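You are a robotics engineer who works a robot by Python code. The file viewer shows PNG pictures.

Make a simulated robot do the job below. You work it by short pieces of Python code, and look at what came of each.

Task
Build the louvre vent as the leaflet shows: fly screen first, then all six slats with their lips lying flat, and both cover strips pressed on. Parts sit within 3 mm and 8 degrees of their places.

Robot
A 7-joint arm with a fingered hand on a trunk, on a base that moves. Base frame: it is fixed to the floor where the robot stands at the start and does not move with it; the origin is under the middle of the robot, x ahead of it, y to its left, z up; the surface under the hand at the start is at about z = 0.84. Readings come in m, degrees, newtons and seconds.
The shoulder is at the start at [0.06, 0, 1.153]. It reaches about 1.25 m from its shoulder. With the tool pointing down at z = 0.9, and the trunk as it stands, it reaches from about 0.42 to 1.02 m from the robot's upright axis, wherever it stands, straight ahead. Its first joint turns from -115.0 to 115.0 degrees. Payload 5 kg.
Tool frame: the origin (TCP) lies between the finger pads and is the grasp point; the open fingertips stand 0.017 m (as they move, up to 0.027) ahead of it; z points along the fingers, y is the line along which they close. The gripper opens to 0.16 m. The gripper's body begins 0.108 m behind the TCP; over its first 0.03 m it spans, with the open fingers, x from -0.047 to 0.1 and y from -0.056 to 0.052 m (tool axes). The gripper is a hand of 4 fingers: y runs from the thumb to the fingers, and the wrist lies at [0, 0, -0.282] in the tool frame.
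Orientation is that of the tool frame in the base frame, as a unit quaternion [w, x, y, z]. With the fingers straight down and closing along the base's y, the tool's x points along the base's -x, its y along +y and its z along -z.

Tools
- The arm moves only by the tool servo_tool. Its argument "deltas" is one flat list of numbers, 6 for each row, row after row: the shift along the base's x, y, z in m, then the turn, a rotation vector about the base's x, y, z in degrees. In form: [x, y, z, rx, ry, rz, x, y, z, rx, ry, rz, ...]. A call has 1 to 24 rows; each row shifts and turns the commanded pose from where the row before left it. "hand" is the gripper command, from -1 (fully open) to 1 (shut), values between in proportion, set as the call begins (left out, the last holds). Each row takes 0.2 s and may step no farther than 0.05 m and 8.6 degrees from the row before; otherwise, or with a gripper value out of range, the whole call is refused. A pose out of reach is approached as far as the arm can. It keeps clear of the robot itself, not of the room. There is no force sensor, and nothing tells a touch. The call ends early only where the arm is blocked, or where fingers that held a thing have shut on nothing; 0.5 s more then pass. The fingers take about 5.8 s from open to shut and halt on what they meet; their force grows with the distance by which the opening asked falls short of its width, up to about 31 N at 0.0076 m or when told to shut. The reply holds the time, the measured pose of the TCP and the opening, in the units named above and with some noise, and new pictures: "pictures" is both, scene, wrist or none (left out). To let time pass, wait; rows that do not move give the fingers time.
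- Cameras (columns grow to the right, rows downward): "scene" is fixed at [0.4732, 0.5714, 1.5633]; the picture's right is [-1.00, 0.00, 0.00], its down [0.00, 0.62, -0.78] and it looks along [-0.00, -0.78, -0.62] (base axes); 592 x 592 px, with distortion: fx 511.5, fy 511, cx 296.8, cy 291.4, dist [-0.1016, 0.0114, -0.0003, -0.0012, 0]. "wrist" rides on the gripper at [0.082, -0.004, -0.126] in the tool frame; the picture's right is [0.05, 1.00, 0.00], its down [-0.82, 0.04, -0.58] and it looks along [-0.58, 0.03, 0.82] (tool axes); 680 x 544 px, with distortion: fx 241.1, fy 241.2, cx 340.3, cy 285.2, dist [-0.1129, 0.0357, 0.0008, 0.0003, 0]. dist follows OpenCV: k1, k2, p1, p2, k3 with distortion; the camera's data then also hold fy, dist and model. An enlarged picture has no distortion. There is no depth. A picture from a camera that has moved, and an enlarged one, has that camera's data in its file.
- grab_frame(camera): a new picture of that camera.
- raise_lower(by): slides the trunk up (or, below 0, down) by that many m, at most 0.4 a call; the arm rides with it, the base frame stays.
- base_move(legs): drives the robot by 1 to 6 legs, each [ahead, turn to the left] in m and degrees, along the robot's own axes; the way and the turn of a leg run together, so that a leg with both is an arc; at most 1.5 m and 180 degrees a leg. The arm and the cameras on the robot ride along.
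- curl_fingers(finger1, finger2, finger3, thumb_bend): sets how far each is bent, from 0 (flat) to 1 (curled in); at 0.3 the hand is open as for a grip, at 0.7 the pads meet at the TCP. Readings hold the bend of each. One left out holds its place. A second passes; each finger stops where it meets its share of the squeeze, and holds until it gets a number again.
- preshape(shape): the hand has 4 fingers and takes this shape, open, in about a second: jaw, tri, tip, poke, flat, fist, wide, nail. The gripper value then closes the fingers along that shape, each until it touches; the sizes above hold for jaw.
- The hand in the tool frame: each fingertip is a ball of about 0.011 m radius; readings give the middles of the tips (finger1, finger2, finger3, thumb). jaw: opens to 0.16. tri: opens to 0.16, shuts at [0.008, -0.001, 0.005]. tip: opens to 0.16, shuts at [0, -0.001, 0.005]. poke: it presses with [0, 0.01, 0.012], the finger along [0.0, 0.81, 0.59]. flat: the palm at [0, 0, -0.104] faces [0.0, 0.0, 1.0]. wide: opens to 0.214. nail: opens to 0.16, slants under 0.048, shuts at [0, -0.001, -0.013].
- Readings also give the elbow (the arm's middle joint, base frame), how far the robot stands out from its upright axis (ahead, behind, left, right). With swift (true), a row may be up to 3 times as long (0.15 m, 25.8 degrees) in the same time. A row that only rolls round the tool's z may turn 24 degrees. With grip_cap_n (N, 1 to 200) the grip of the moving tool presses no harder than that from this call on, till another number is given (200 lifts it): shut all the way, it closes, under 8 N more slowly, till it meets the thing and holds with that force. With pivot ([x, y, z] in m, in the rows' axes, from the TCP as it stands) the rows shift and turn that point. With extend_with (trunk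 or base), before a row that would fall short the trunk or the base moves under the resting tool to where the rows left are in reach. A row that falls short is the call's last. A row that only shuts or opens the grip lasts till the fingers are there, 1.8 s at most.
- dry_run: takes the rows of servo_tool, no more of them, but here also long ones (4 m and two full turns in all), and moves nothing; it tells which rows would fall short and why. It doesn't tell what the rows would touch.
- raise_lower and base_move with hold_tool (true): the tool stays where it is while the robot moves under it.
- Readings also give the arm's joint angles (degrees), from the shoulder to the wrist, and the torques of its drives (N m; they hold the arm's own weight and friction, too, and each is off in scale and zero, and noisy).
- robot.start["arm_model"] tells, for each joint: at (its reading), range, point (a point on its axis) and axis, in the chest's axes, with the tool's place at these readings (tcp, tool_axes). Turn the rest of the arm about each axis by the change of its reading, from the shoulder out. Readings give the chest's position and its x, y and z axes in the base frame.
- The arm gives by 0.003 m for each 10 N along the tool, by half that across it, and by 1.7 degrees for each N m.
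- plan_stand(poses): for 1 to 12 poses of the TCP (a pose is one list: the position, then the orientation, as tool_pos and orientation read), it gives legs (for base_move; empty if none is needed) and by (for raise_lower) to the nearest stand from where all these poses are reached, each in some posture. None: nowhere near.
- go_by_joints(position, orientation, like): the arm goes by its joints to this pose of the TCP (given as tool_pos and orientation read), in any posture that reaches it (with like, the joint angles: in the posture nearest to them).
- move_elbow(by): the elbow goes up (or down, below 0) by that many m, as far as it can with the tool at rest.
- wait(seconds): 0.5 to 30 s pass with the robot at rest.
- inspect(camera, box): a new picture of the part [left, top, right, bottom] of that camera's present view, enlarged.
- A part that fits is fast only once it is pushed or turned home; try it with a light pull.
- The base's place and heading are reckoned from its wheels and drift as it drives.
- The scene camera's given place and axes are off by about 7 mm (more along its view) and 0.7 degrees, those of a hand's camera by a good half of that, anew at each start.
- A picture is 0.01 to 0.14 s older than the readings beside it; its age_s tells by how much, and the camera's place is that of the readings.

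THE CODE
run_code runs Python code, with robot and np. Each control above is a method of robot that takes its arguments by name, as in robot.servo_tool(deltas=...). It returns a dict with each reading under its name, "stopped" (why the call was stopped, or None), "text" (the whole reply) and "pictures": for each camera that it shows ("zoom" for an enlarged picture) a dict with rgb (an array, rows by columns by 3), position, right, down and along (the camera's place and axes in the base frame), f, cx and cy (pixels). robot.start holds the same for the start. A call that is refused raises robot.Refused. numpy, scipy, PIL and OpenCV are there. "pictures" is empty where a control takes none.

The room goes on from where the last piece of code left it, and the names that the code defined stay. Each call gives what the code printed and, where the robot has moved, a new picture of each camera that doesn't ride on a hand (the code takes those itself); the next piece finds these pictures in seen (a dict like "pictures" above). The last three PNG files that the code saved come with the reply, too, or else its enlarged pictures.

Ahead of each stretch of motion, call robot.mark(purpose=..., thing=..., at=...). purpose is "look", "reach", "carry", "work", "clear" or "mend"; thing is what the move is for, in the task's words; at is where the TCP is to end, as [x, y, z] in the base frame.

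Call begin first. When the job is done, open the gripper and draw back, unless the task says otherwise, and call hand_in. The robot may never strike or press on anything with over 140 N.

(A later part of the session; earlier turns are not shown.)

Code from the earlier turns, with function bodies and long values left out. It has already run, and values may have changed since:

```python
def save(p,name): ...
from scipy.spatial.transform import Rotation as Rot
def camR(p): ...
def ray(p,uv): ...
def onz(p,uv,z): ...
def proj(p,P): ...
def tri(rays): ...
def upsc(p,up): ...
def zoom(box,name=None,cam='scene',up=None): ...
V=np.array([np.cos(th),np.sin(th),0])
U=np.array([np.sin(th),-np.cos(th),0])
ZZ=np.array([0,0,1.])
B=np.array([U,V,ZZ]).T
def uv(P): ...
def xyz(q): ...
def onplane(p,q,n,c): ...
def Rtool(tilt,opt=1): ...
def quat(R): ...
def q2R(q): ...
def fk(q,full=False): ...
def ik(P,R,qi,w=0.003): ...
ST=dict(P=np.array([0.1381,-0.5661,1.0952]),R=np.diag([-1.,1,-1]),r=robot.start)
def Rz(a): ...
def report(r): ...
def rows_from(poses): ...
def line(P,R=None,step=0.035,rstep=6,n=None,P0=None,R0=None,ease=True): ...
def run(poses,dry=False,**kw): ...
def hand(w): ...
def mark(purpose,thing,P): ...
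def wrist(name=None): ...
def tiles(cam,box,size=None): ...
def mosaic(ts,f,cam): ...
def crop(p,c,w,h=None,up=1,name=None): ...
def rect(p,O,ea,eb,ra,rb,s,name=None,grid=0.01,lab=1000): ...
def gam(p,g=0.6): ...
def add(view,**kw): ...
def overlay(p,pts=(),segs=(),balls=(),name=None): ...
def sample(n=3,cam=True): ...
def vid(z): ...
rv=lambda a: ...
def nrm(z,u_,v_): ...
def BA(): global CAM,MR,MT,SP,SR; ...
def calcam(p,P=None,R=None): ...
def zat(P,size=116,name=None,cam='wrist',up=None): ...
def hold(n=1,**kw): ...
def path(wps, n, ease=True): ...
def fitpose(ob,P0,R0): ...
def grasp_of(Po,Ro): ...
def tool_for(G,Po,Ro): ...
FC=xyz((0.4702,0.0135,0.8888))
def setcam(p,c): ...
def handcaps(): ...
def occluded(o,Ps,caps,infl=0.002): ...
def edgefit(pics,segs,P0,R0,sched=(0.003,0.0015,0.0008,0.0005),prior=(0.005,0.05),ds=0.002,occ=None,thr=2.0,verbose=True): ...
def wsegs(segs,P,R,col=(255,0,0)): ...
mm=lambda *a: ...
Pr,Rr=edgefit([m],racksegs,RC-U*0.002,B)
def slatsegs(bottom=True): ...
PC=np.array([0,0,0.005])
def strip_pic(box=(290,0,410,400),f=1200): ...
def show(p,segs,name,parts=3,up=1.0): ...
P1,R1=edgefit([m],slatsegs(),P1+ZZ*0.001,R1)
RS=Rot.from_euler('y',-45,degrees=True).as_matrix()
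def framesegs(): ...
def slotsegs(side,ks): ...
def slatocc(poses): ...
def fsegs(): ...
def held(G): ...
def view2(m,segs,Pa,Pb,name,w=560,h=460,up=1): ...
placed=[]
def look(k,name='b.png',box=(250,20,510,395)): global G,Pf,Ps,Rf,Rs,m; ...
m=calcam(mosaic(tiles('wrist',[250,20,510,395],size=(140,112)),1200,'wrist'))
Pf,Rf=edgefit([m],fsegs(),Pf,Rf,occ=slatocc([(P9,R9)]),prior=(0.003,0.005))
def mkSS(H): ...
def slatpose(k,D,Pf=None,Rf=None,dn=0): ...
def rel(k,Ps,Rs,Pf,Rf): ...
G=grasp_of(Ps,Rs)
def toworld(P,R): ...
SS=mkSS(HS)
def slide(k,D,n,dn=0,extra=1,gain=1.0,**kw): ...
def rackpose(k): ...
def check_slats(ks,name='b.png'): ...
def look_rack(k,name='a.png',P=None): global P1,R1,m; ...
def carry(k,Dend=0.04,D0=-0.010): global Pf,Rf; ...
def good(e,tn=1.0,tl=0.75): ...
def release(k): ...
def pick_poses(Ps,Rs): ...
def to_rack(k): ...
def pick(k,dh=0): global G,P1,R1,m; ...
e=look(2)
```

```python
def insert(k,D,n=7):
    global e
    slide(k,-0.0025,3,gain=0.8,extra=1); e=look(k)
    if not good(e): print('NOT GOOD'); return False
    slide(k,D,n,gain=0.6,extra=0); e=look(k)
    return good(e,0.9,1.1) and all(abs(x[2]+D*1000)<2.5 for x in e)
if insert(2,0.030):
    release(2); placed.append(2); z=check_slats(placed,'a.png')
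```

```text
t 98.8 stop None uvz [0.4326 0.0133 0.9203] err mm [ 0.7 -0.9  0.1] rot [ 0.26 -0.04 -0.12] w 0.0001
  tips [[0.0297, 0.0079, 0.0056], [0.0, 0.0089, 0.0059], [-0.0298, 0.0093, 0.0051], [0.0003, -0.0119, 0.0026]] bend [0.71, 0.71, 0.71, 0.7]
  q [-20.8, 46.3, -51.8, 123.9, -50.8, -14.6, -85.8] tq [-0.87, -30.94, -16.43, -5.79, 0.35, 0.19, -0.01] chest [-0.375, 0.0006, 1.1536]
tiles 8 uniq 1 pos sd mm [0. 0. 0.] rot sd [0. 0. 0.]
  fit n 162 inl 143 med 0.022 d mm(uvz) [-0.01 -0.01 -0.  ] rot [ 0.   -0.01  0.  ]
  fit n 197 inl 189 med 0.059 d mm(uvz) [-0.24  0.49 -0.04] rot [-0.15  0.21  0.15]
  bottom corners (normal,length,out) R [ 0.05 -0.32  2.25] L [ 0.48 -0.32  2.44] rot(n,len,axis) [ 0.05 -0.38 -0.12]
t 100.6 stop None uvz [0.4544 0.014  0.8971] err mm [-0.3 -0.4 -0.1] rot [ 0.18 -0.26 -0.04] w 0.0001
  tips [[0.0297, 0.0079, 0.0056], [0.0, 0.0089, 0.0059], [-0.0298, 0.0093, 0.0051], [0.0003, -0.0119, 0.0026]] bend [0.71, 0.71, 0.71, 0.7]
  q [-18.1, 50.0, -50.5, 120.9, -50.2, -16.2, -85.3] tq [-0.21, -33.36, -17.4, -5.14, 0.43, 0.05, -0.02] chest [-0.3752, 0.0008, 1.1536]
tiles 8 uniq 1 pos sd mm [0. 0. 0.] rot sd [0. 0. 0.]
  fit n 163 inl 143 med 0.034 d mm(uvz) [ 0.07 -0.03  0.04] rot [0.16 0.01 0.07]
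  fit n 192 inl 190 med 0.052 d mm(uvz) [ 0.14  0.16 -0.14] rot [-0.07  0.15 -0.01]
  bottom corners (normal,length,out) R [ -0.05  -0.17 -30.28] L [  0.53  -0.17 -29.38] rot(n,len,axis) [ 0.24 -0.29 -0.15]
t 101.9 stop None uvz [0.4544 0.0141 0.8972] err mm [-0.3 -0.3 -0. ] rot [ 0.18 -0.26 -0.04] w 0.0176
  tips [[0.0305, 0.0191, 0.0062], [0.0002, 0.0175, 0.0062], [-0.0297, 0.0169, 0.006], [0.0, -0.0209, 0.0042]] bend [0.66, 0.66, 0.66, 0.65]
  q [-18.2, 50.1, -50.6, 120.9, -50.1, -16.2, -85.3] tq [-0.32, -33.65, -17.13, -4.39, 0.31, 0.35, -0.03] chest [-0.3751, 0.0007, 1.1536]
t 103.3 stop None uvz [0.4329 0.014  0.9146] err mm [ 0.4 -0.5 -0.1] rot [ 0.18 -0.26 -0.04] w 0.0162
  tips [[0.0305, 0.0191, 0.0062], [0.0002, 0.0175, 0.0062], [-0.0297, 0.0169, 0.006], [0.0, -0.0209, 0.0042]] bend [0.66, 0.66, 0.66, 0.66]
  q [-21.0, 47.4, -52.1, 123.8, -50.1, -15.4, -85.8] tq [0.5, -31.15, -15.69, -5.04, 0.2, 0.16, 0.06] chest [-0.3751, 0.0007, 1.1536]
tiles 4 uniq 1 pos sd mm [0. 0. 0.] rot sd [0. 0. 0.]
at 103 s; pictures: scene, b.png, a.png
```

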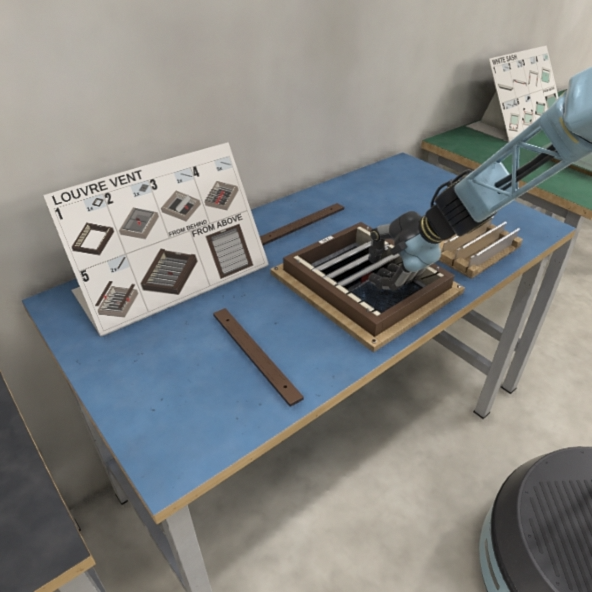

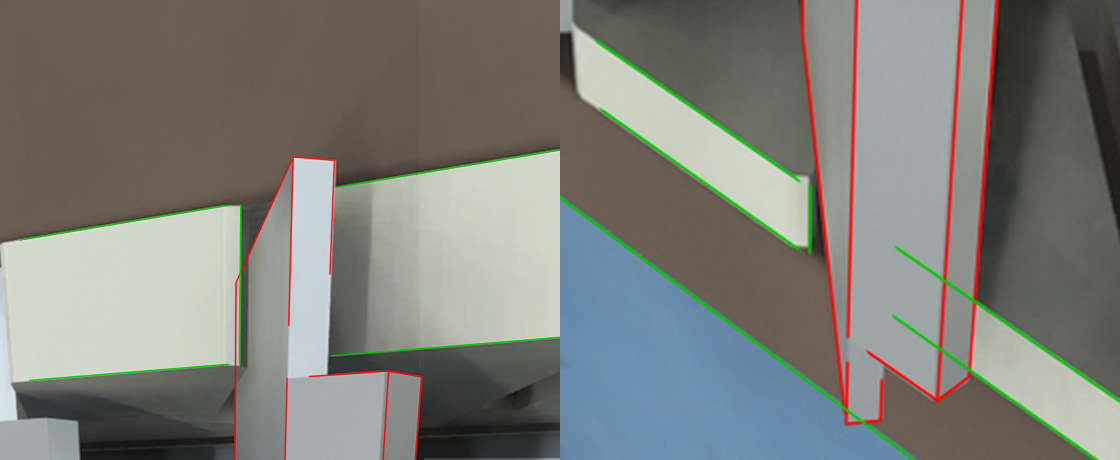

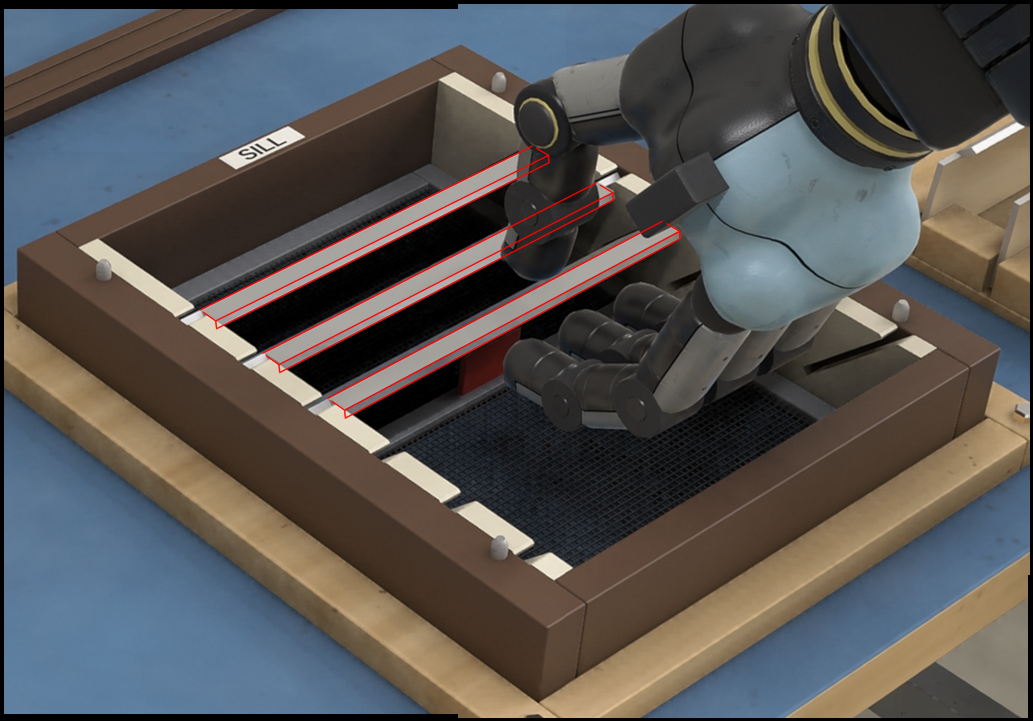

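```python
def finger2d(y):
    f=(y-0.008)/0.0145
    return [np.array([0,y,0.006]),np.array([0,0.0265+0.011*f,-0.013-0.003*f]),np.array([0,0.044+0.008*f,-0.0485-0.003*f]),np.array([0,0.03,-0.105])]
def rail_clear(P,R,y):
    pts=[uv(P+R@p-FC) for p in finger2d(y)]; best=1
    for a,b in zip(pts[:-1],pts[1:]):
        for s in np.linspace(0,1,15):
            c=a+(b-a)*s; du=max(c[0]+0.132,-0.1475-c[0],0); best=min(best,np.hypot(du,max(c[2],0))-0.0115)
    return best*1000
print(G[0],Rot.from_matrix(B.T@tool_for(G,*slatpose(3,0))[1]@Rtool(0).T@B).as_rotvec(degrees=True))
for k in (3,4,5):
    for D in (0,5,10,15,20,25,30):
        P,R=tool_for(G,*slatpose(k,D/1000)); ax=(B@RS)[:,2]; nn=(B@RS)[:,0]
        print(k+1,D,'shut %.1f'%rail_clear(P,R,0.0105),'open %.1f'%rail_clear(P,R,0.018),'shift %.1f'%min(rail_clear(P+ax*a-nn*b,R,0.018) for a,b in [(0.002,0.002),(0.006,0.0035),(0.013,0.0035)]))
P,R=tool_for(G,*slatpose(5,0.005)); print([uv(P+R@p-FC)[[0,2]]*1000 for p in finger2d(0.0105)])
```

```text
[ 0.0004  0.0003 -0.0029] [ -0.0906 -37.5522  -0.9569]
4 0 shut 21.1 open 17.0 shift 15.3
4 5 shut 19.6 open 15.6 shift 13.9
4 10 shut 18.0 open 14.3 shift 12.6
4 15 shut 16.5 open 12.9 shift 11.2
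4 20 shut 14.9 open 11.5 shift 9.8
4 25 shut 13.4 open 10.1 shift 8.4
4 30 shut 12.1 open 8.7 shift 7.1
5 0 shut 9.1 open 4.3 shift 3.5
5 5 shut 6.2 open 1.8 shift 1.1
5 10 shut 3.4 open -0.7 shift -1.5
5 15 shut 0.5 open -3.2 shift -4.0
5 20 shut -1.8 open -5.7 shift -6.4
5 25 shut -3.4 open -7.6 shift -8.9
5 30 shut -4.8 open -9.1 shift -10.6
6 0 shut 7.1 open 5.7 shift 7.6
6 5 shut 3.0 open 0.7 shift 2.6
6 10 shut -0.6 open -4.2 shift -2.4
6 15 shut -4.1 open -8.7 shift -7.4
6 20 shut -7.7 open -11.5 shift -11.5
6 25 shut -11.2 open -11.5 shift -11.5
6 30 shut -11.5 open -11.5 shift -11.5
[array([-148.745 ,   14.4524]), array([-174.8257,   19.0183]), array([-209.9226,   36.8123]), array([-231.8501,   90.5688])]
at 103 s; pictures: none, as the robot has not moved
```

```python
to_rack(3); look_rack(3,'c.png')
pick(3)
assert -0.008<G[0][2]<-0.0015
```

```text
t 107.7 stop None uvz [ 0.4149 -0.3065  0.9255] err mm [ 0.9 -1.1 -0.7] rot [ 0.05 -0.14  0.15] w 0.0162
  tips [[0.0305, 0.0191, 0.0062], [0.0002, 0.0175, 0.0062], [-0.0302, 0.0196, 0.0059], [0.0, -0.0209, 0.0042]] bend [0.66, 0.66, 0.66, 0.66]
  q [15.3, 50.7, -57.6, 106.3, -131.2, -58.3, -44.9] tq [-1.31, -35.49, -18.64, -5.89, -0.13, -0.02, -0.02] chest [-0.375, 0.0004, 1.1537]
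tiles 5 uniq 1 pos sd mm [0. 0. 0.] rot sd [0. 0. 0.]
  fit n 100 inl 93 med 0.041 d mm(uvz) [-0.99  0.41  1.75] rot [-1.04 -1.25 -0.01]
t 109.6 stop None uvz [ 0.4184 -0.305   0.8896] err mm [-0.9  0.2  0.9] rot [-0.02  0.    0.15] w 0.0162
  tips [[0.0305, 0.0191, 0.0062], [0.0002, 0.0175, 0.0062], [-0.0302, 0.0196, 0.0059], [0.0, -0.0209, 0.0042]] bend [0.66, 0.66, 0.66, 0.66]
  q [16.9, 53.5, -55.1, 105.7, -128.6, -56.2, -45.9] tq [0.11, -34.84, -18.09, -5.03, -0.2, -0.46, 0.06] chest [-0.3752, 0.0006, 1.1538]
tiles 5 uniq 1 pos sd mm [0. 0. 0.] rot sd [0. 0. 0.]
  fit n 94 inl 94 med 0.029 d mm(uvz) [-0.76 -0.07 -0.41] rot [-0.55 -0.67 -0.01]
t 111.9 stop None uvz [ 0.4187 -0.3053  0.8867] err mm [ 1.5 -0.2 -0.3] rot [ 0.01 -0.25  0.15] w 0.0
  tips [[0.03, 0.0086, 0.0062], [-0.0002, 0.0095, 0.0055], [-0.0303, 0.0089, 0.0065], [0.0008, -0.0114, 0.0036]] bend [0.71, 0.7, 0.71, 0.7]
  q [16.9, 53.4, -54.9, 106.2, -128.4, -55.6, -46.3] tq [-0.26, -34.83, -18.1, -4.3, -0.36, -0.65, -0.03] chest [-0.3751, 0.0005, 1.1538]
tiles 5 uniq 1 pos sd mm [0. 0. 0.] rot sd [0. 0. 0.]
  fit n 152 inl 134 med 0.02 d mm(uvz) [-0.47 -0.47 -0.61] rot [-0.04 -3.01 -0.15]
slat in tool [ 0.0005  0.0012 -0.0035] [ 0.0062 -2.8163 -0.2853]
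at 112 s; pictures: scene, c.png, a.png
```

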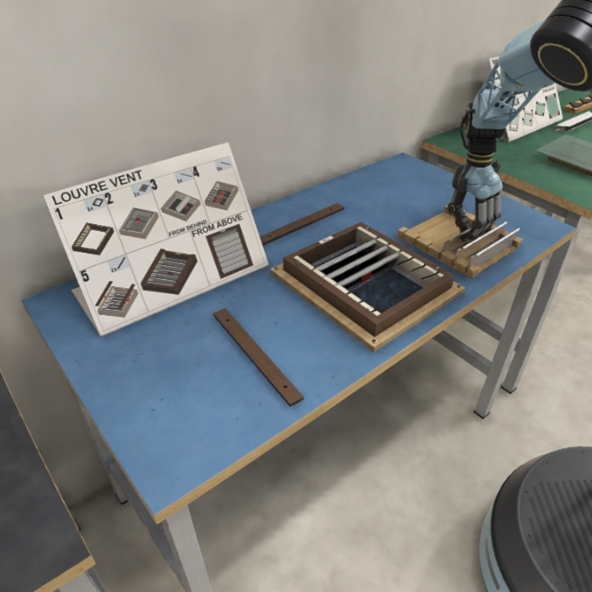

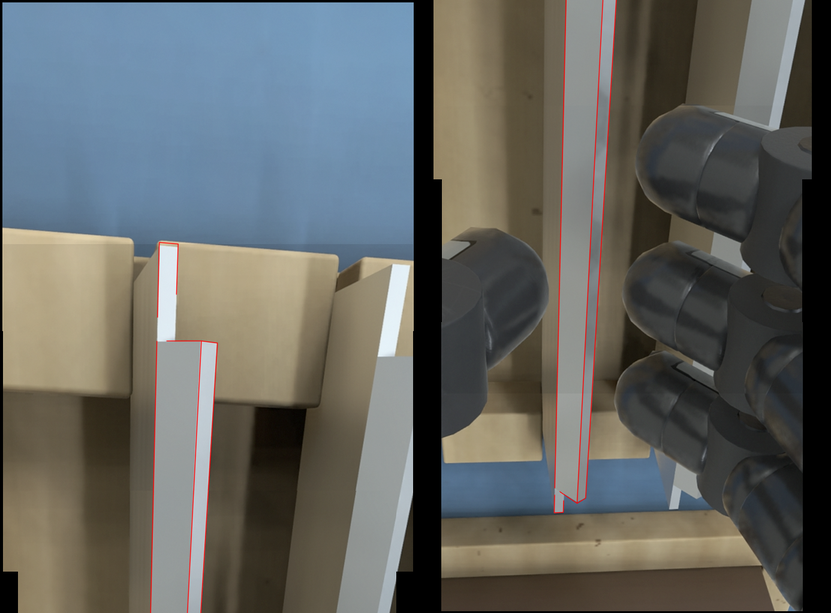

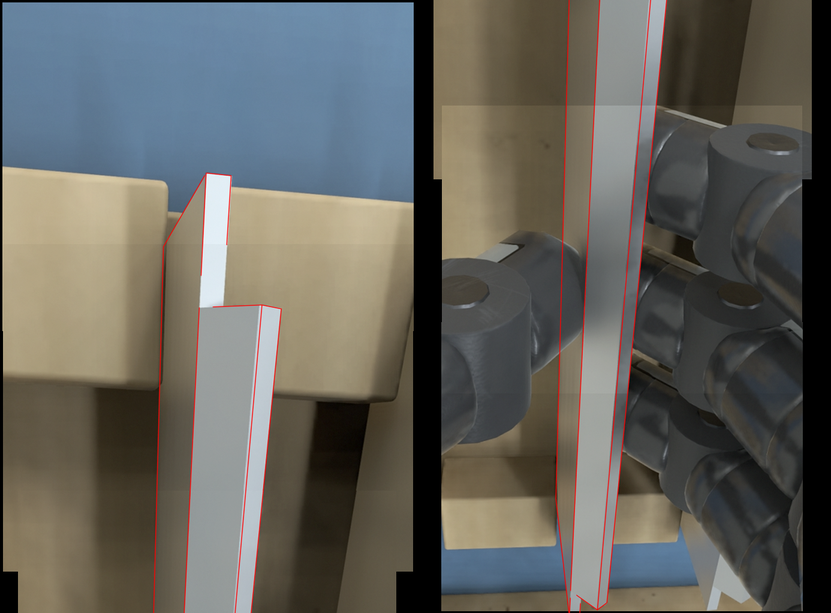

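```python
carry(3,0.025); e=look(3,'c.png')
assert good(e,3,2.5)
if insert(3,0.025):
    release(3); placed.append(3); z=check_slats(placed,'a.png')
```

```text
t 117.5 stop None uvz [0.3909 0.0152 0.9257] err mm [0.2 0.1 0.2] rot [ 0.2  -0.18  0.03] w 0.0
  tips [[0.03, 0.0086, 0.0062], [-0.0002, 0.0095, 0.0055], [-0.0303, 0.0089, 0.0065], [0.0004, -0.0112, 0.0032]] bend [0.71, 0.7, 0.71, 0.7]
  q [-26.9, 45.7, -55.9, 128.7, -51.1, -16.5, -84.8] tq [-0.72, -29.37, -16.84, -5.16, 0.38, 0.19, 0.01] chest [-0.375, 0.0007, 1.1534]
tiles 8 uniq 1 pos sd mm [0. 0. 0.] rot sd [0. 0. 0.]
  fit n 160 inl 143 med 0.023 d mm(uvz) [ 0.14 -0.06 -0.17] rot [ 0.18  0.43 -0.  ]
  fit n 185 inl 172 med 0.062 d mm(uvz) [-0.01 -0.53 -0.13] rot [-0.32  0.15 -0.06]
  bottom corners (normal,length,out) R [-0.92  0.47  9.05] L [ 0.21  0.46 10.52] rot(n,len,axis) [ 0.4   0.28 -0.3 ]
t 118.4 stop None uvz [0.3958 0.0151 0.9198] err mm [-0.   0.2 -0.6] rot [-0.1   0.14  0.  ] w 0.0
  tips [[0.03, 0.0086, 0.0062], [-0.0002, 0.0095, 0.0055], [-0.0303, 0.0089, 0.0065], [0.0004, -0.0112, 0.0032]] bend [0.71, 0.7, 0.71, 0.7]
  q [-26.4, 46.7, -55.5, 127.9, -51.1, -16.3, -84.6] tq [-1.28, -29.65, -18.0, -4.62, 0.36, 0.27, -0.16] chest [-0.3751, 0.0008, 1.1534]
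tiles 8 uniq 1 pos sd mm [0. 0. 0.] rot sd [0. 0. 0.]
  fit n 161 inl 141 med 0.024 d mm(uvz) [-0.02 -0.03 -0.04] rot [ 0.21 -0.24 -0.  ]
  fit n 195 inl 188 med 0.064 d mm(uvz) [-0.    0.26  0.77] rot [ 0.33 -0.23 -0.04]
  bottom corners (normal,length,out) R [-0.23 -0.1   2.03] L [-0.43 -0.1   2.09] rot(n,len,axis) [0.02 0.04 0.05]
t 120.1 stop None uvz [0.4146 0.0154 0.9003] err mm [-0.5  0.6 -1. ] rot [-0.01  0.13  0.07] w 0.0
  tips [[0.03, 0.0086, 0.0062], [-0.0002, 0.0095, 0.0055], [-0.0303, 0.0089, 0.0065], [-0.0006, -0.0113, 0.0041]] bend [0.71, 0.71, 0.71, 0.7]
  q [-24.0, 49.9, -54.3, 125.6, -50.3, -17.8, -84.3] tq [-0.57, -31.01, -16.8, -4.39, 0.1, 0.24, -0.05] chest [-0.3751, 0.0007, 1.1534]
tiles 8 uniq 1 pos sd mm [0. 0. 0.] rot sd [0. 0. 0.]
  fit n 163 inl 144 med 0.029 d mm(uvz) [0.06 0.01 0.07] rot [-0.05 -0.19 -0.15]
  fit n 192 inl 186 med 0.057 d mm(uvz) [ 0.63 -0.17 -0.46] rot [-0.   -0.05 -0.01]
  bottom corners (normal,length,out) R [ -0.08   0.02 -23.94] L [  0.08   0.02 -24.43] rot(n,len,axis) [-0.13 -0.13 -0.04]
t 121.5 stop None uvz [0.4146 0.0156 0.9006] err mm [-0.5  0.8 -0.7] rot [-0.08  0.15  0.27] w 0.0162
  tips [[0.0298, 0.0191, 0.0057], [0.0, 0.0196, 0.0054], [-0.0298, 0.0187, 0.0069], [0.0008, -0.0208, 0.0042]] bend [0.66, 0.66, 0.66, 0.66]
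  q [-24.0, 49.8, -54.3, 125.6, -50.4, -17.7, -84.3] tq [-0.48, -31.72, -16.76, -4.79, 0.33, 0.27, 0.01] chest [-0.3751, 0.0008, 1.1534]
t 123.0 stop None uvz [0.3923 0.0138 0.918 ] err mm [-0.5 -1.1 -0.7] rot [-0.05  0.14  0.17] w 0.0162
  tips [[0.0298, 0.0191, 0.0057], [0.0, 0.0196, 0.0054], [-0.0298, 0.0187, 0.0069], [0.0008, -0.0208, 0.0042]] bend [0.66, 0.66, 0.66, 0.66]
  q [-27.0, 47.1, -55.9, 128.4, -50.5, -16.7, -84.8] tq [-0.07, -30.66, -17.23, -4.77, 0.22, 0.42, 0.06] chest [-0.3749, 0.0007, 1.1534]
tiles 4 uniq 1 pos sd mm [0. 0. 0.] rot sd [0. 0. 0.]
at 123 s; pictures: scene, c.png, b.png, a.png
```

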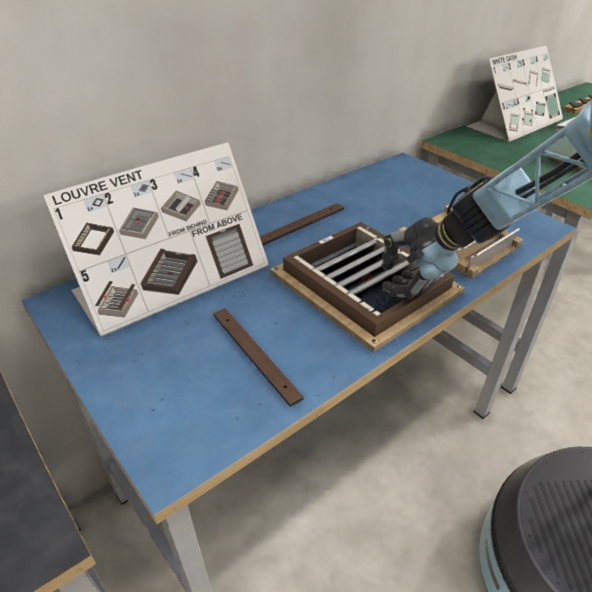

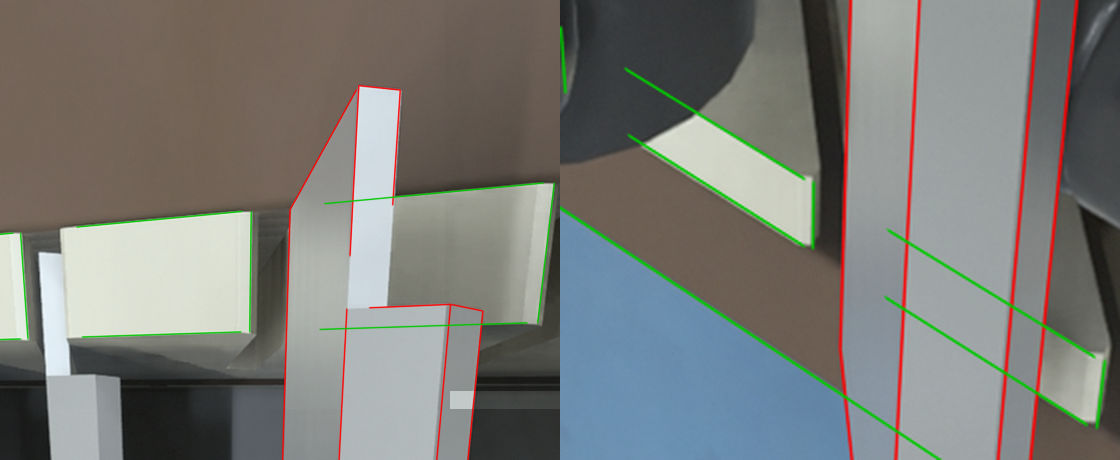

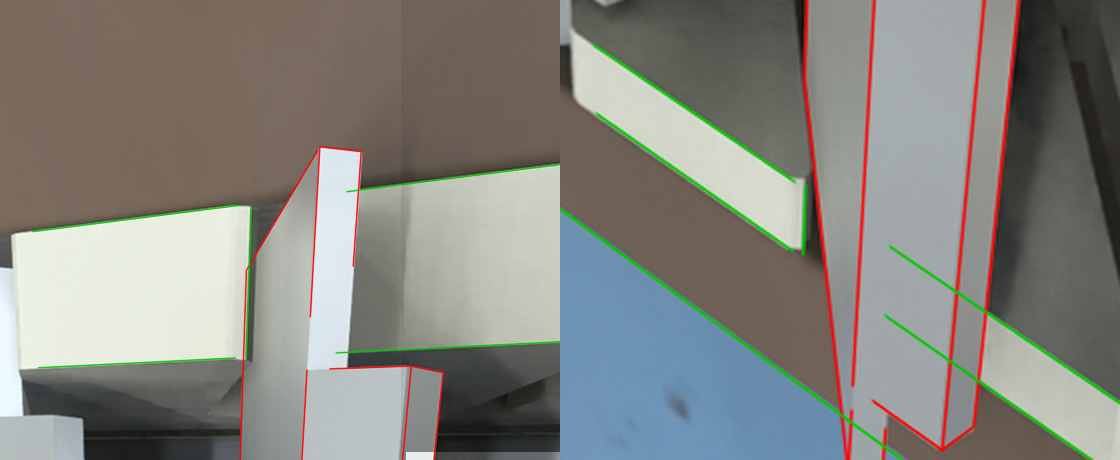

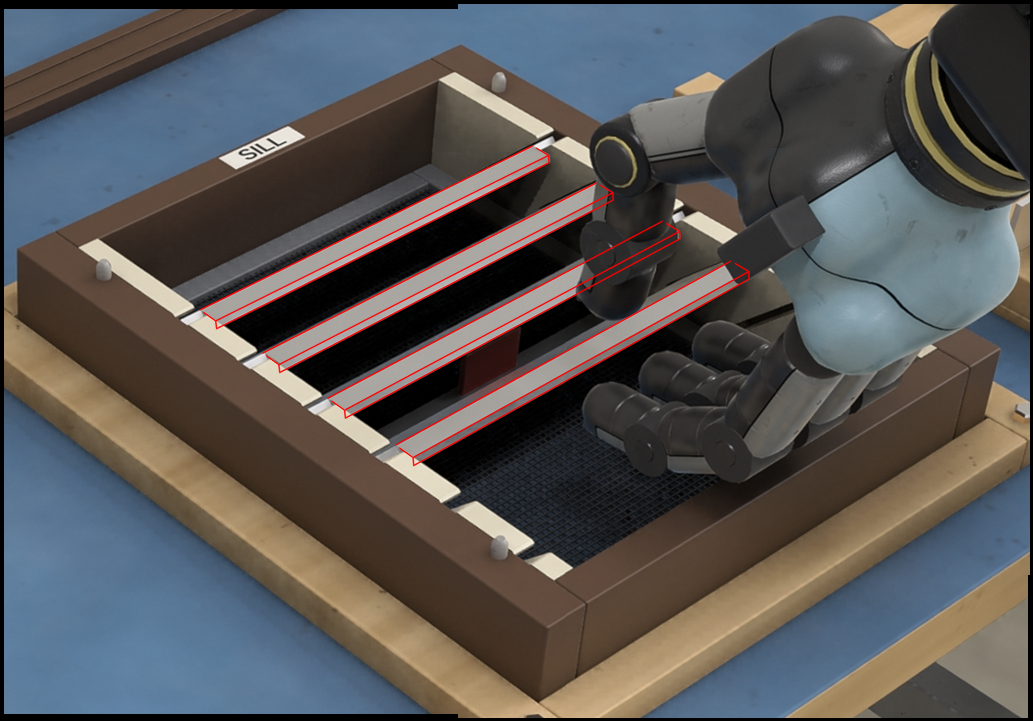

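```python
to_rack(4); look_rack(4,'c.png')
pick(4,dh=0.0005)
assert -0.008<G[0][2]<-0.0015
carry(4,0.013); e=look(4)
for D in (8,10,12,14,16):
    P,R=tool_for(G,*slatpose(4,D/1000)); print(D,rail_clear(P,R,0.0105))
```

```text
t 127.3 stop None uvz [ 0.3762 -0.3048  0.9265] err mm [0.8 0.5 0.2] rot [ 0.11  0.08 -0.07] w 0.0162
  tips [[0.0298, 0.0191, 0.0057], [0.0, 0.0196, 0.0054], [-0.0298, 0.0187, 0.0069], [0.0008, -0.0208, 0.0042]] bend [0.66, 0.66, 0.66, 0.66]
  q [12.7, 48.8, -59.5, 112.2, -130.2, -56.3, -47.6] tq [-0.74, -33.42, -18.51, -5.24, -0.1, 0.04, 0.05] chest [-0.3751, 0.0006, 1.1541]
tiles 5 uniq 1 pos sd mm [0. 0. 0.] rot sd [0. 0. 0.]
  fit n 99 inl 93 med 0.039 d mm(uvz) [-0.56 -0.38  0.66] rot [-1.12 -1.34  0.14]
t 129.0 stop None uvz [ 0.3795 -0.306   0.8904] err mm [-0.4 -0.5  1.1] rot [ 0.11  0.08 -0.07] w 0.0162
  tips [[0.0298, 0.0191, 0.0057], [0.0, 0.0196, 0.0054], [-0.0298, 0.0187, 0.0069], [0.0008, -0.0208, 0.0042]] bend [0.66, 0.66, 0.66, 0.66]
  q [14.6, 51.6, -56.5, 111.8, -127.3, -54.0, -49.1] tq [0.12, -34.26, -17.34, -5.11, -0.15, -0.19, 0.09] chest [-0.3751, 0.0006, 1.1541]
tiles 5 uniq 1 pos sd mm [0. 0. 0.] rot sd [0. 0. 0.]
  fit n 96 inl 96 med 0.04 d mm(uvz) [-0.92 -0.39 -0.9 ] rot [-0.47 -0.6   0.1 ]
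t 131.1 stop None uvz [ 0.377  -0.3056  0.8889] err mm [-0.5 -0.1  1.3] rot [0.23 0.03 0.03] w 0.0005
  tips [[0.0299, 0.0076, 0.0061], [0.0001, 0.0091, 0.0051], [-0.0299, 0.0081, 0.0051], [-0.0007, -0.0112, 0.0032]] bend [0.71, 0.71, 0.71, 0.7]
  q [14.7, 51.5, -56.3, 112.2, -127.0, -53.7, -49.5] tq [0.01, -33.03, -17.36, -4.85, -0.24, -0.15, -0.01] chest [-0.3752, 0.0006, 1.1542]
tiles 5 uniq 1 pos sd mm [0. 0. 0.] rot sd [0. 0. 0.]
  fit n 149 inl 134 med 0.019 d mm(uvz) [ 0.73 -0.21 -1.58] rot [-0.29 -1.12 -0.15]
slat in tool [ 0.0002 -0.0001 -0.0022] [-0.2408 -0.9239 -0.2854]
t 136.8 stop None uvz [0.3521 0.0158 0.9264] err mm [0.2 0.9 0.5] rot [ 0.11  0.25 -0.06] w 0.0004
  tips [[0.0299, 0.0076, 0.0061], [0.0001, 0.0091, 0.0051], [-0.0299, 0.0081, 0.0051], [-0.0003, -0.0113, 0.0022]] bend [0.71, 0.71, 0.71, 0.7]
  q [-35.3, 49.0, -61.9, 133.9, -46.5, -20.6, -84.5] tq [-0.47, -27.46, -18.39, -3.91, 0.44, 0.15, -0.04] chest [-0.3751, 0.0008, 1.1542]
tiles 8 uniq 1 pos sd mm [0. 0. 0.] rot sd [0. 0. 0.]
  fit n 154 inl 136 med 0.024 d mm(uvz) [ 0.03  0.01 -0.29] rot [-0.19 -0.86 -0.29]
  fit n 164 inl 154 med 0.065 d mm(uvz) [ 0.24 -0.71 -0.54] rot [-0.2  -0.14  0.08]
  bottom corners (normal,length,out) R [ 0.35  0.55 10.94] L [ 1.35  0.54 10.  ] rot(n,len,axis) [-0.25 -0.71 -0.27]
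8 4.747977344735692
10 3.5750675399781953
12 2.4065376102809077
14 1.243592456948602
16 0.08791364063565066
at 137 s; pictures: scene, c.png, a.png, b.png
```

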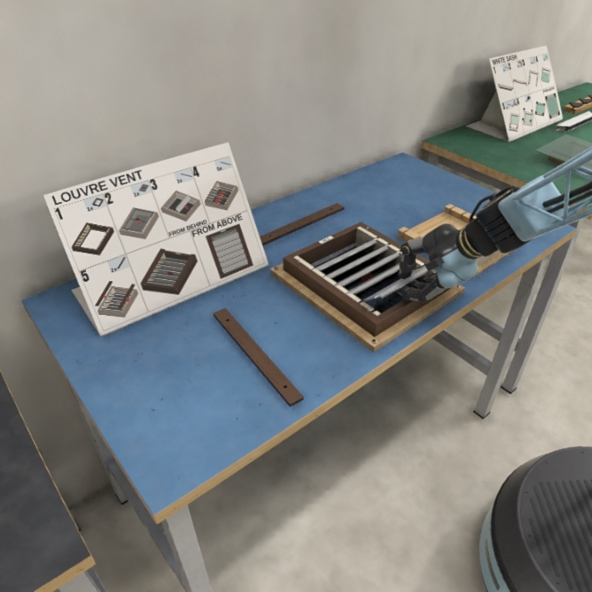

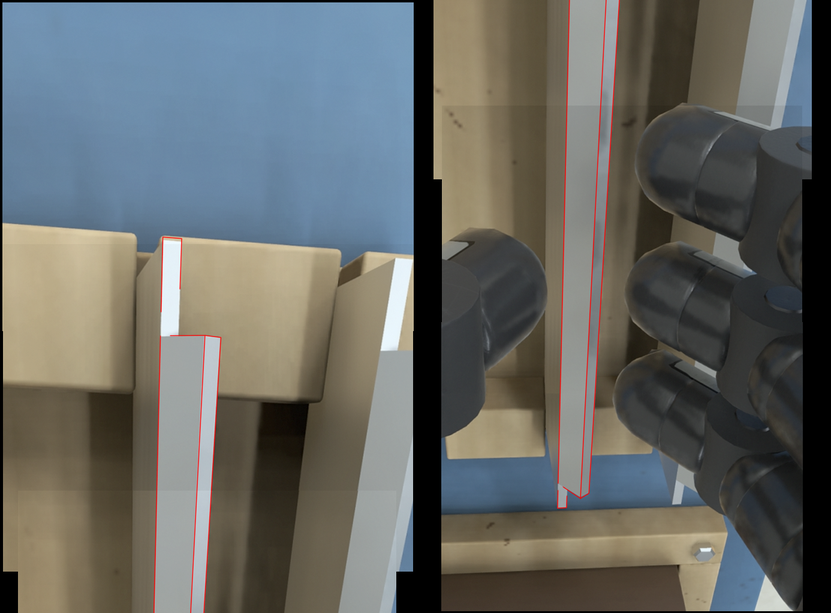

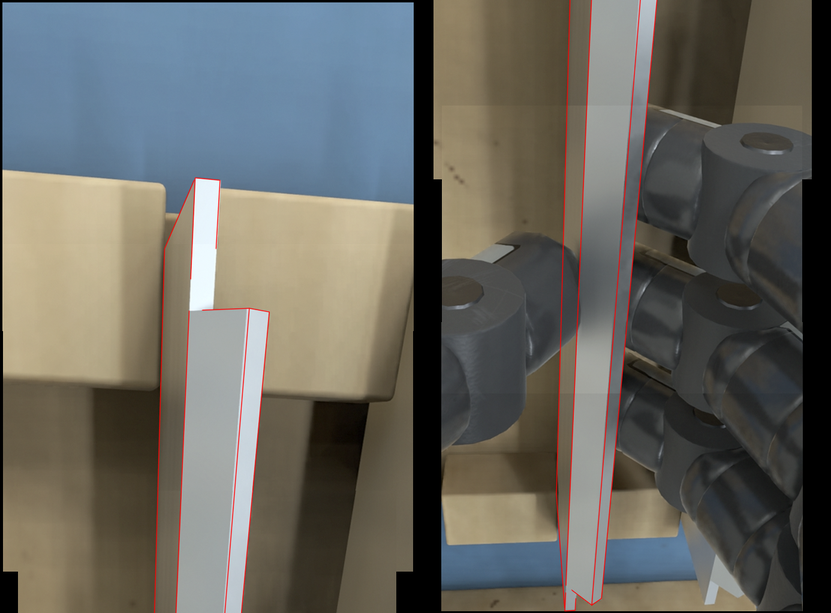

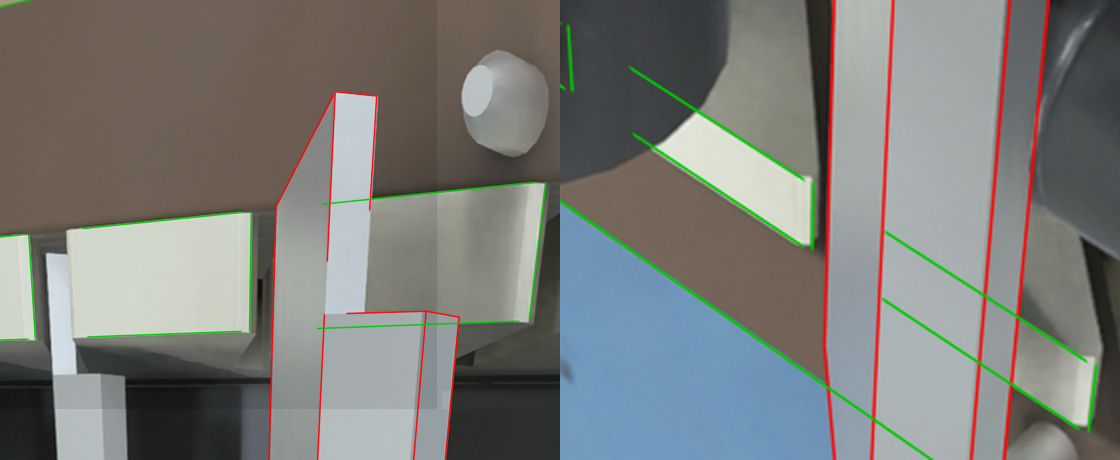

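```python
ok=insert(4,0.014,n=6); print(ok)
zat(ST['P']-U*0.02,100,'a.png',cam='scene');
```

```text
t 137.8 stop None uvz [0.3574 0.0144 0.9196] err mm [ 0.1  0.1 -0.5] rot [ 0.14 -0.14  0.15] w 0.0004
  tips [[0.0299, 0.0076, 0.0061], [0.0001, 0.0091, 0.0051], [-0.0299, 0.0081, 0.0051], [-0.0003, -0.0113, 0.0022]] bend [0.71, 0.71, 0.71, 0.7]
  q [-34.4, 50.2, -61.6, 133.4, -46.2, -21.9, -84.9] tq [-0.58, -28.79, -17.99, -4.13, 0.54, 0.2, -0.06] chest [-0.375, 0.0007, 1.1543]
tiles 8 uniq 1 pos sd mm [0. 0. 0.] rot sd [0. 0. 0.]
  fit n 154 inl 136 med 0.023 d mm(uvz) [-0.03  0.    0.03] rot [-0.01  0.02 -0.02]
  fit n 173 inl 165 med 0.067 d mm(uvz) [-0.43 -0.02 -0.48] rot [ 0.04  0.48 -0.2 ]
  bottom corners (normal,length,out) R [ 0.51 -0.17  2.02] L [ 0.08 -0.17  2.16] rot(n,len,axis) [ 0.04 -0.61  0.11]
t 139.2 stop None uvz [0.3681 0.0144 0.9107] err mm [-0.5  0.1  2. ] rot [-0.03  0.2   0.21] w 0.0004
  tips [[0.0299, 0.0076, 0.0061], [0.0003, 0.008, 0.0038], [-0.0299, 0.0081, 0.0051], [0.0002, -0.0123, 0.002]] bend [0.71, 0.71, 0.71, 0.7]
  q [-31.8, 50.7, -59.8, 131.7, -47.4, -21.7, -84.2] tq [0.21, -27.8, -15.94, -3.61, 0.32, 0.67, 0.04] chest [-0.3754, -0.0003, 1.153]
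tiles 8 uniq 1 pos sd mm [0. 0. 0.] rot sd [0. 0. 0.]
  fit n 157 inl 136 med 0.024 d mm(uvz) [ 0.08 -0.02 -0.03] rot [ 0.05 -0.16  0.02]
  fit n 174 inl 168 med 0.068 d mm(uvz) [ 0.88 -0.36 -0.87] rot [ 0.09 -0.46 -0.05]
  bottom corners (normal,length,out) R [  0.85   0.23 -12.44] L [  0.38   0.23 -12.32] rot(n,len,axis) [0.03 0.05 0.12]
True
at 139 s; pictures: scene, b.png, a.png
```

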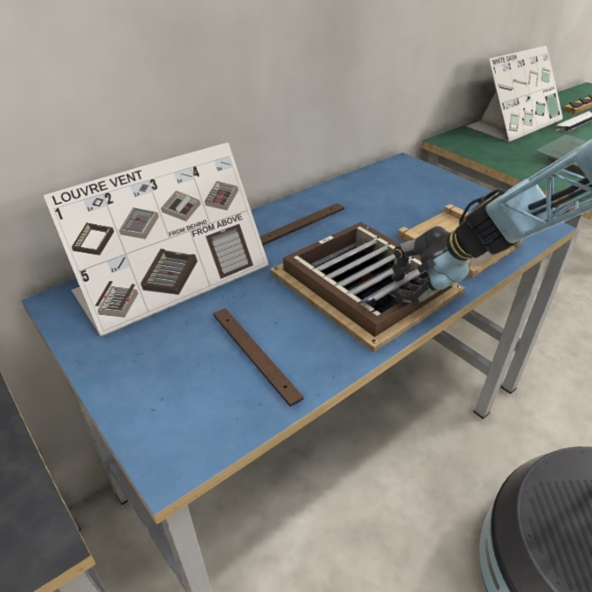

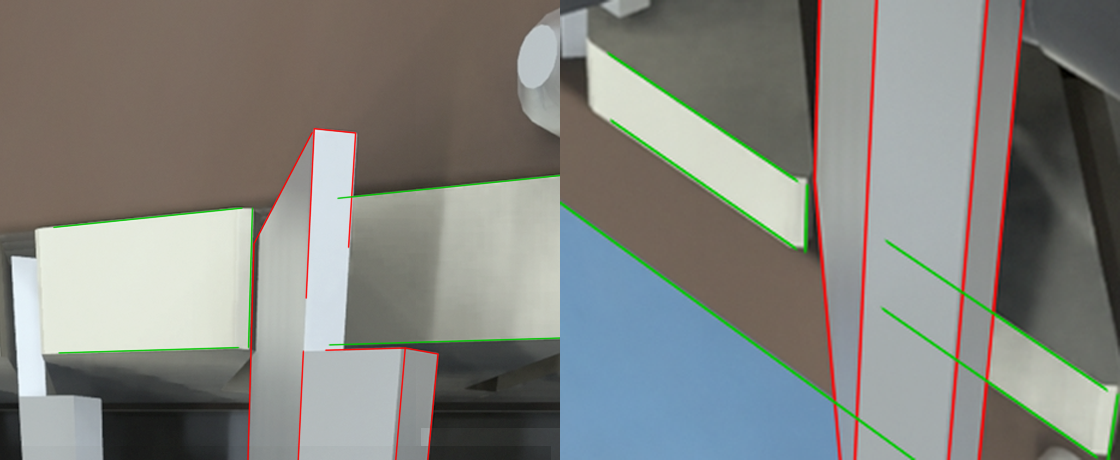

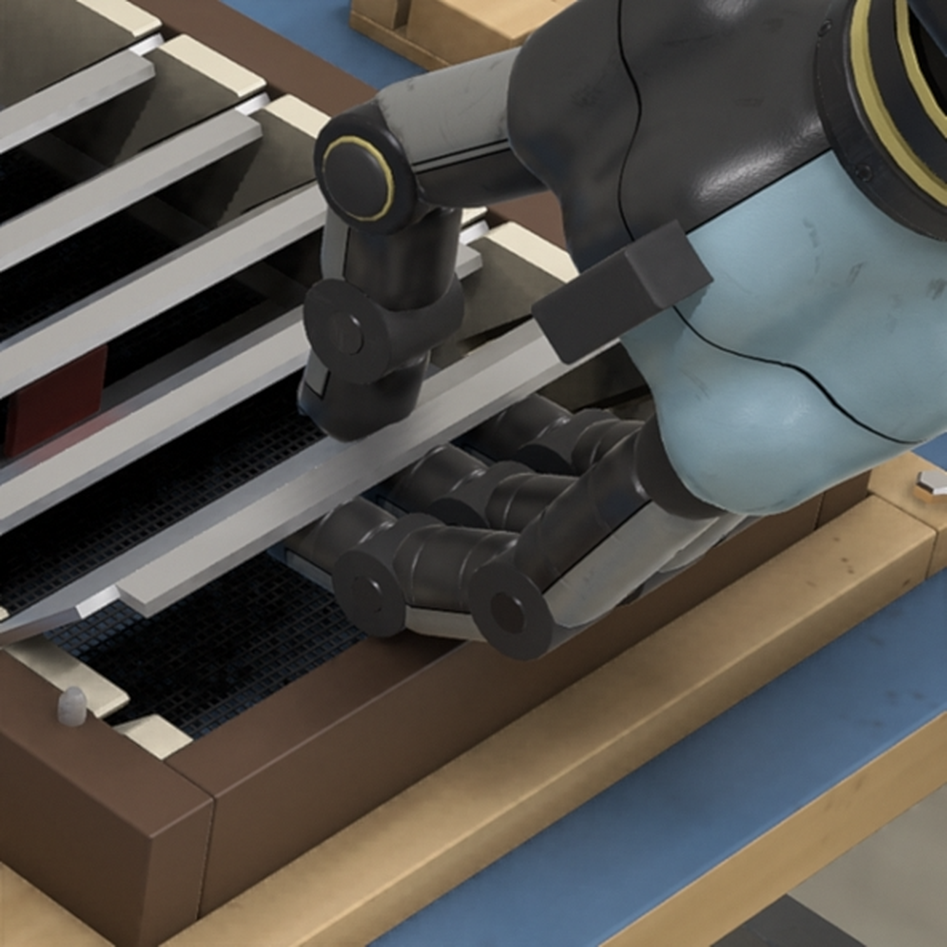

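```python
ax=(Rf@RS)[:,2]; nn=(Rf@RS)[:,0]; P,R=ST['P'],ST['R']
mark('clear','slat 5',P-U*0.03+ZZ*0.017)
report(robot.curl_fingers(thumb_bend=0.61))
e=look(4)
zat(ST['P']-U*0.02,100,'a.png',cam='scene');
```

```text
t 140.2 stop None uvz [0.3676 0.0152 0.9096] err mm [-1.   0.9  0.9] rot [0.11 0.15 0.14] w 0.0333
  tips [[0.0299, 0.0076, 0.0061], [0.0003, 0.008, 0.0038], [-0.0299, 0.0081, 0.0051], [-0.0003, -0.0301, 0.0017]] bend [0.71, 0.71, 0.71, 0.59]
  q [-31.8, 50.8, -59.8, 131.7, -47.3, -21.9, -84.3] tq [-0.74, -28.06, -16.77, -2.71, 0.19, 0.36, -0.06] chest [-0.3752, -0.0004, 1.1529]
tiles 8 uniq 1 pos sd mm [0. 0. 0.] rot sd [0. 0. 0.]
  fit n 85 inl 77 med 0.034 d mm(uvz) [-0.94  0.15  1.93] rot [-0.74  0.11 -0.81]
  fit n 195 inl 183 med 0.065 d mm(uvz) [-0.64  0.36  0.98] rot [-0.07 -0.12  0.03]
  bottom corners (normal,length,out) R [ 1.1  -0.78 -9.44] L [  1.07  -0.81 -13.32] rot(n,len,axis) [-1.04  0.27  0.  ]
at 140 s; pictures: scene, b.png, a.png
```

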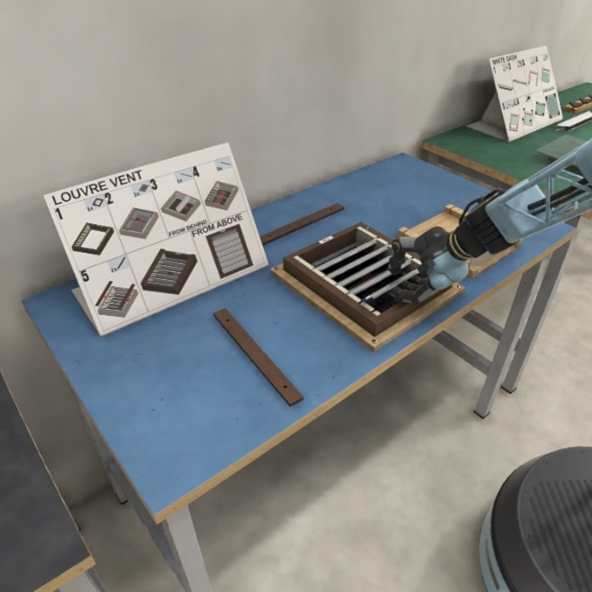

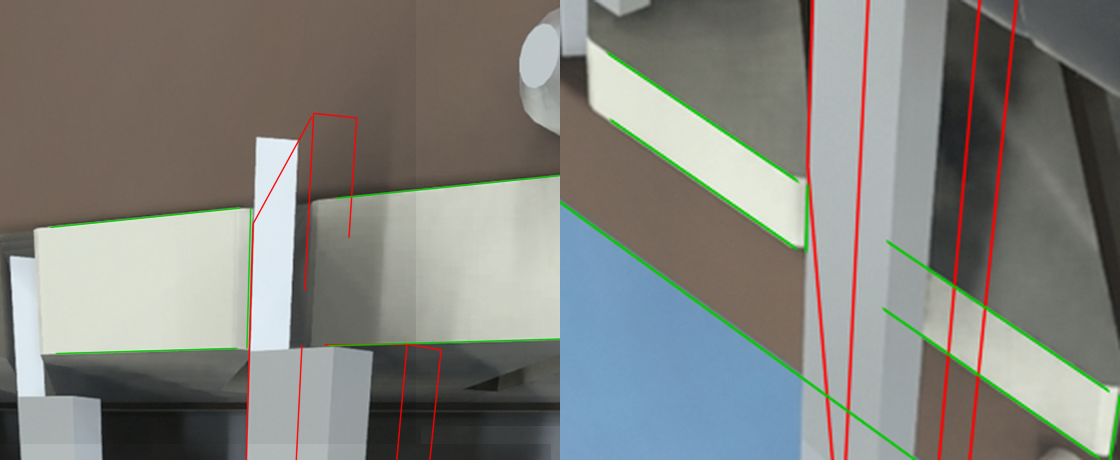

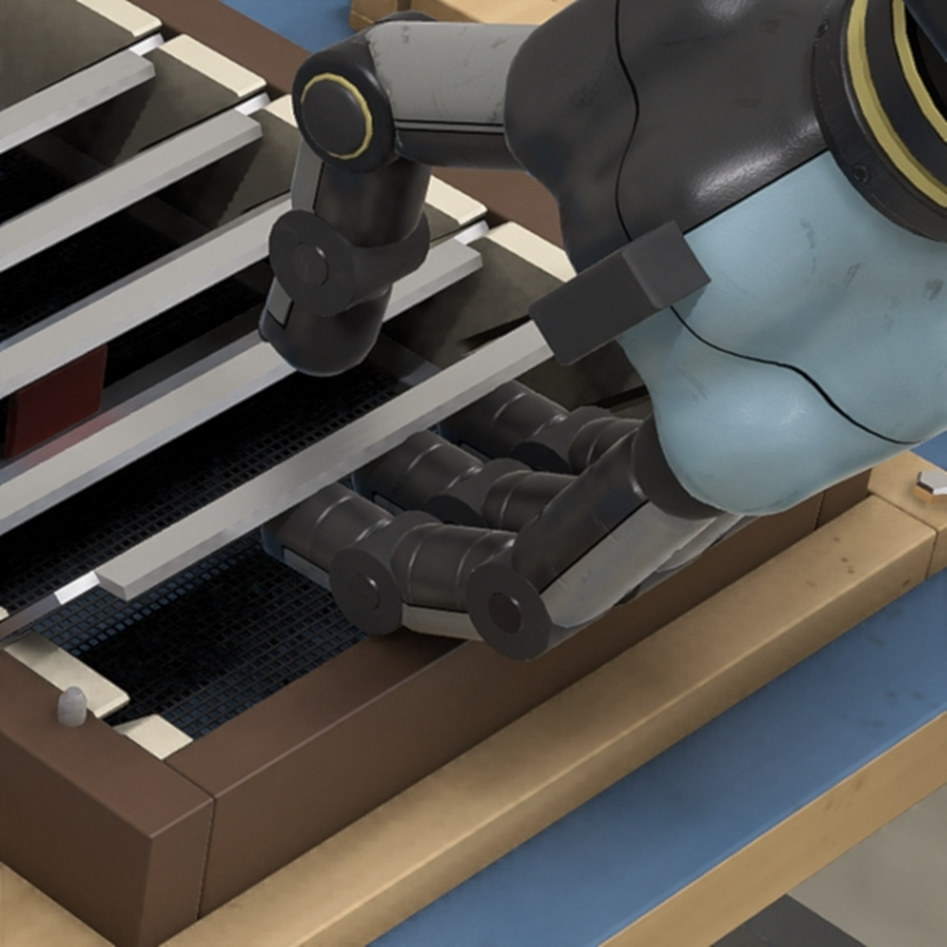

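```python
wp=[(-0.003,0.0012),(-0.008,0.002),(-0.013,0.0026),(-0.018,0.0032),(-0.022,0.0042),(-0.027,0.009),(-0.033,0.015)]
run([(P+U*a+ZZ*b,R) for a,b in wp])
placed.append(4); z=check_slats(placed,'a.png'); wrist('b.png');
```

```text
t 142.1 stop None uvz [0.3355 0.0145 0.9231] err mm [-0.1  0.2 -0.6] rot [0.02 0.02 0.27] w 0.0342
  tips [[0.0299, 0.0076, 0.0061], [0.0003, 0.008, 0.0038], [-0.0299, 0.0081, 0.0051], [0.0004, -0.03, 0.0036]] bend [0.71, 0.71, 0.71, 0.61]
  q [-36.7, 48.6, -62.2, 135.6, -46.2, -21.1, -84.9] tq [-0.19, -27.77, -17.17, -4.2, 0.4, 0.36, 0.06] chest [-0.3754, -0.0003, 1.1529]
tiles 4 uniq 1 pos sd mm [0. 0. 0.] rot sd [0. 0. 0.]
at 142 s; pictures: scene, a.png, b.png
```

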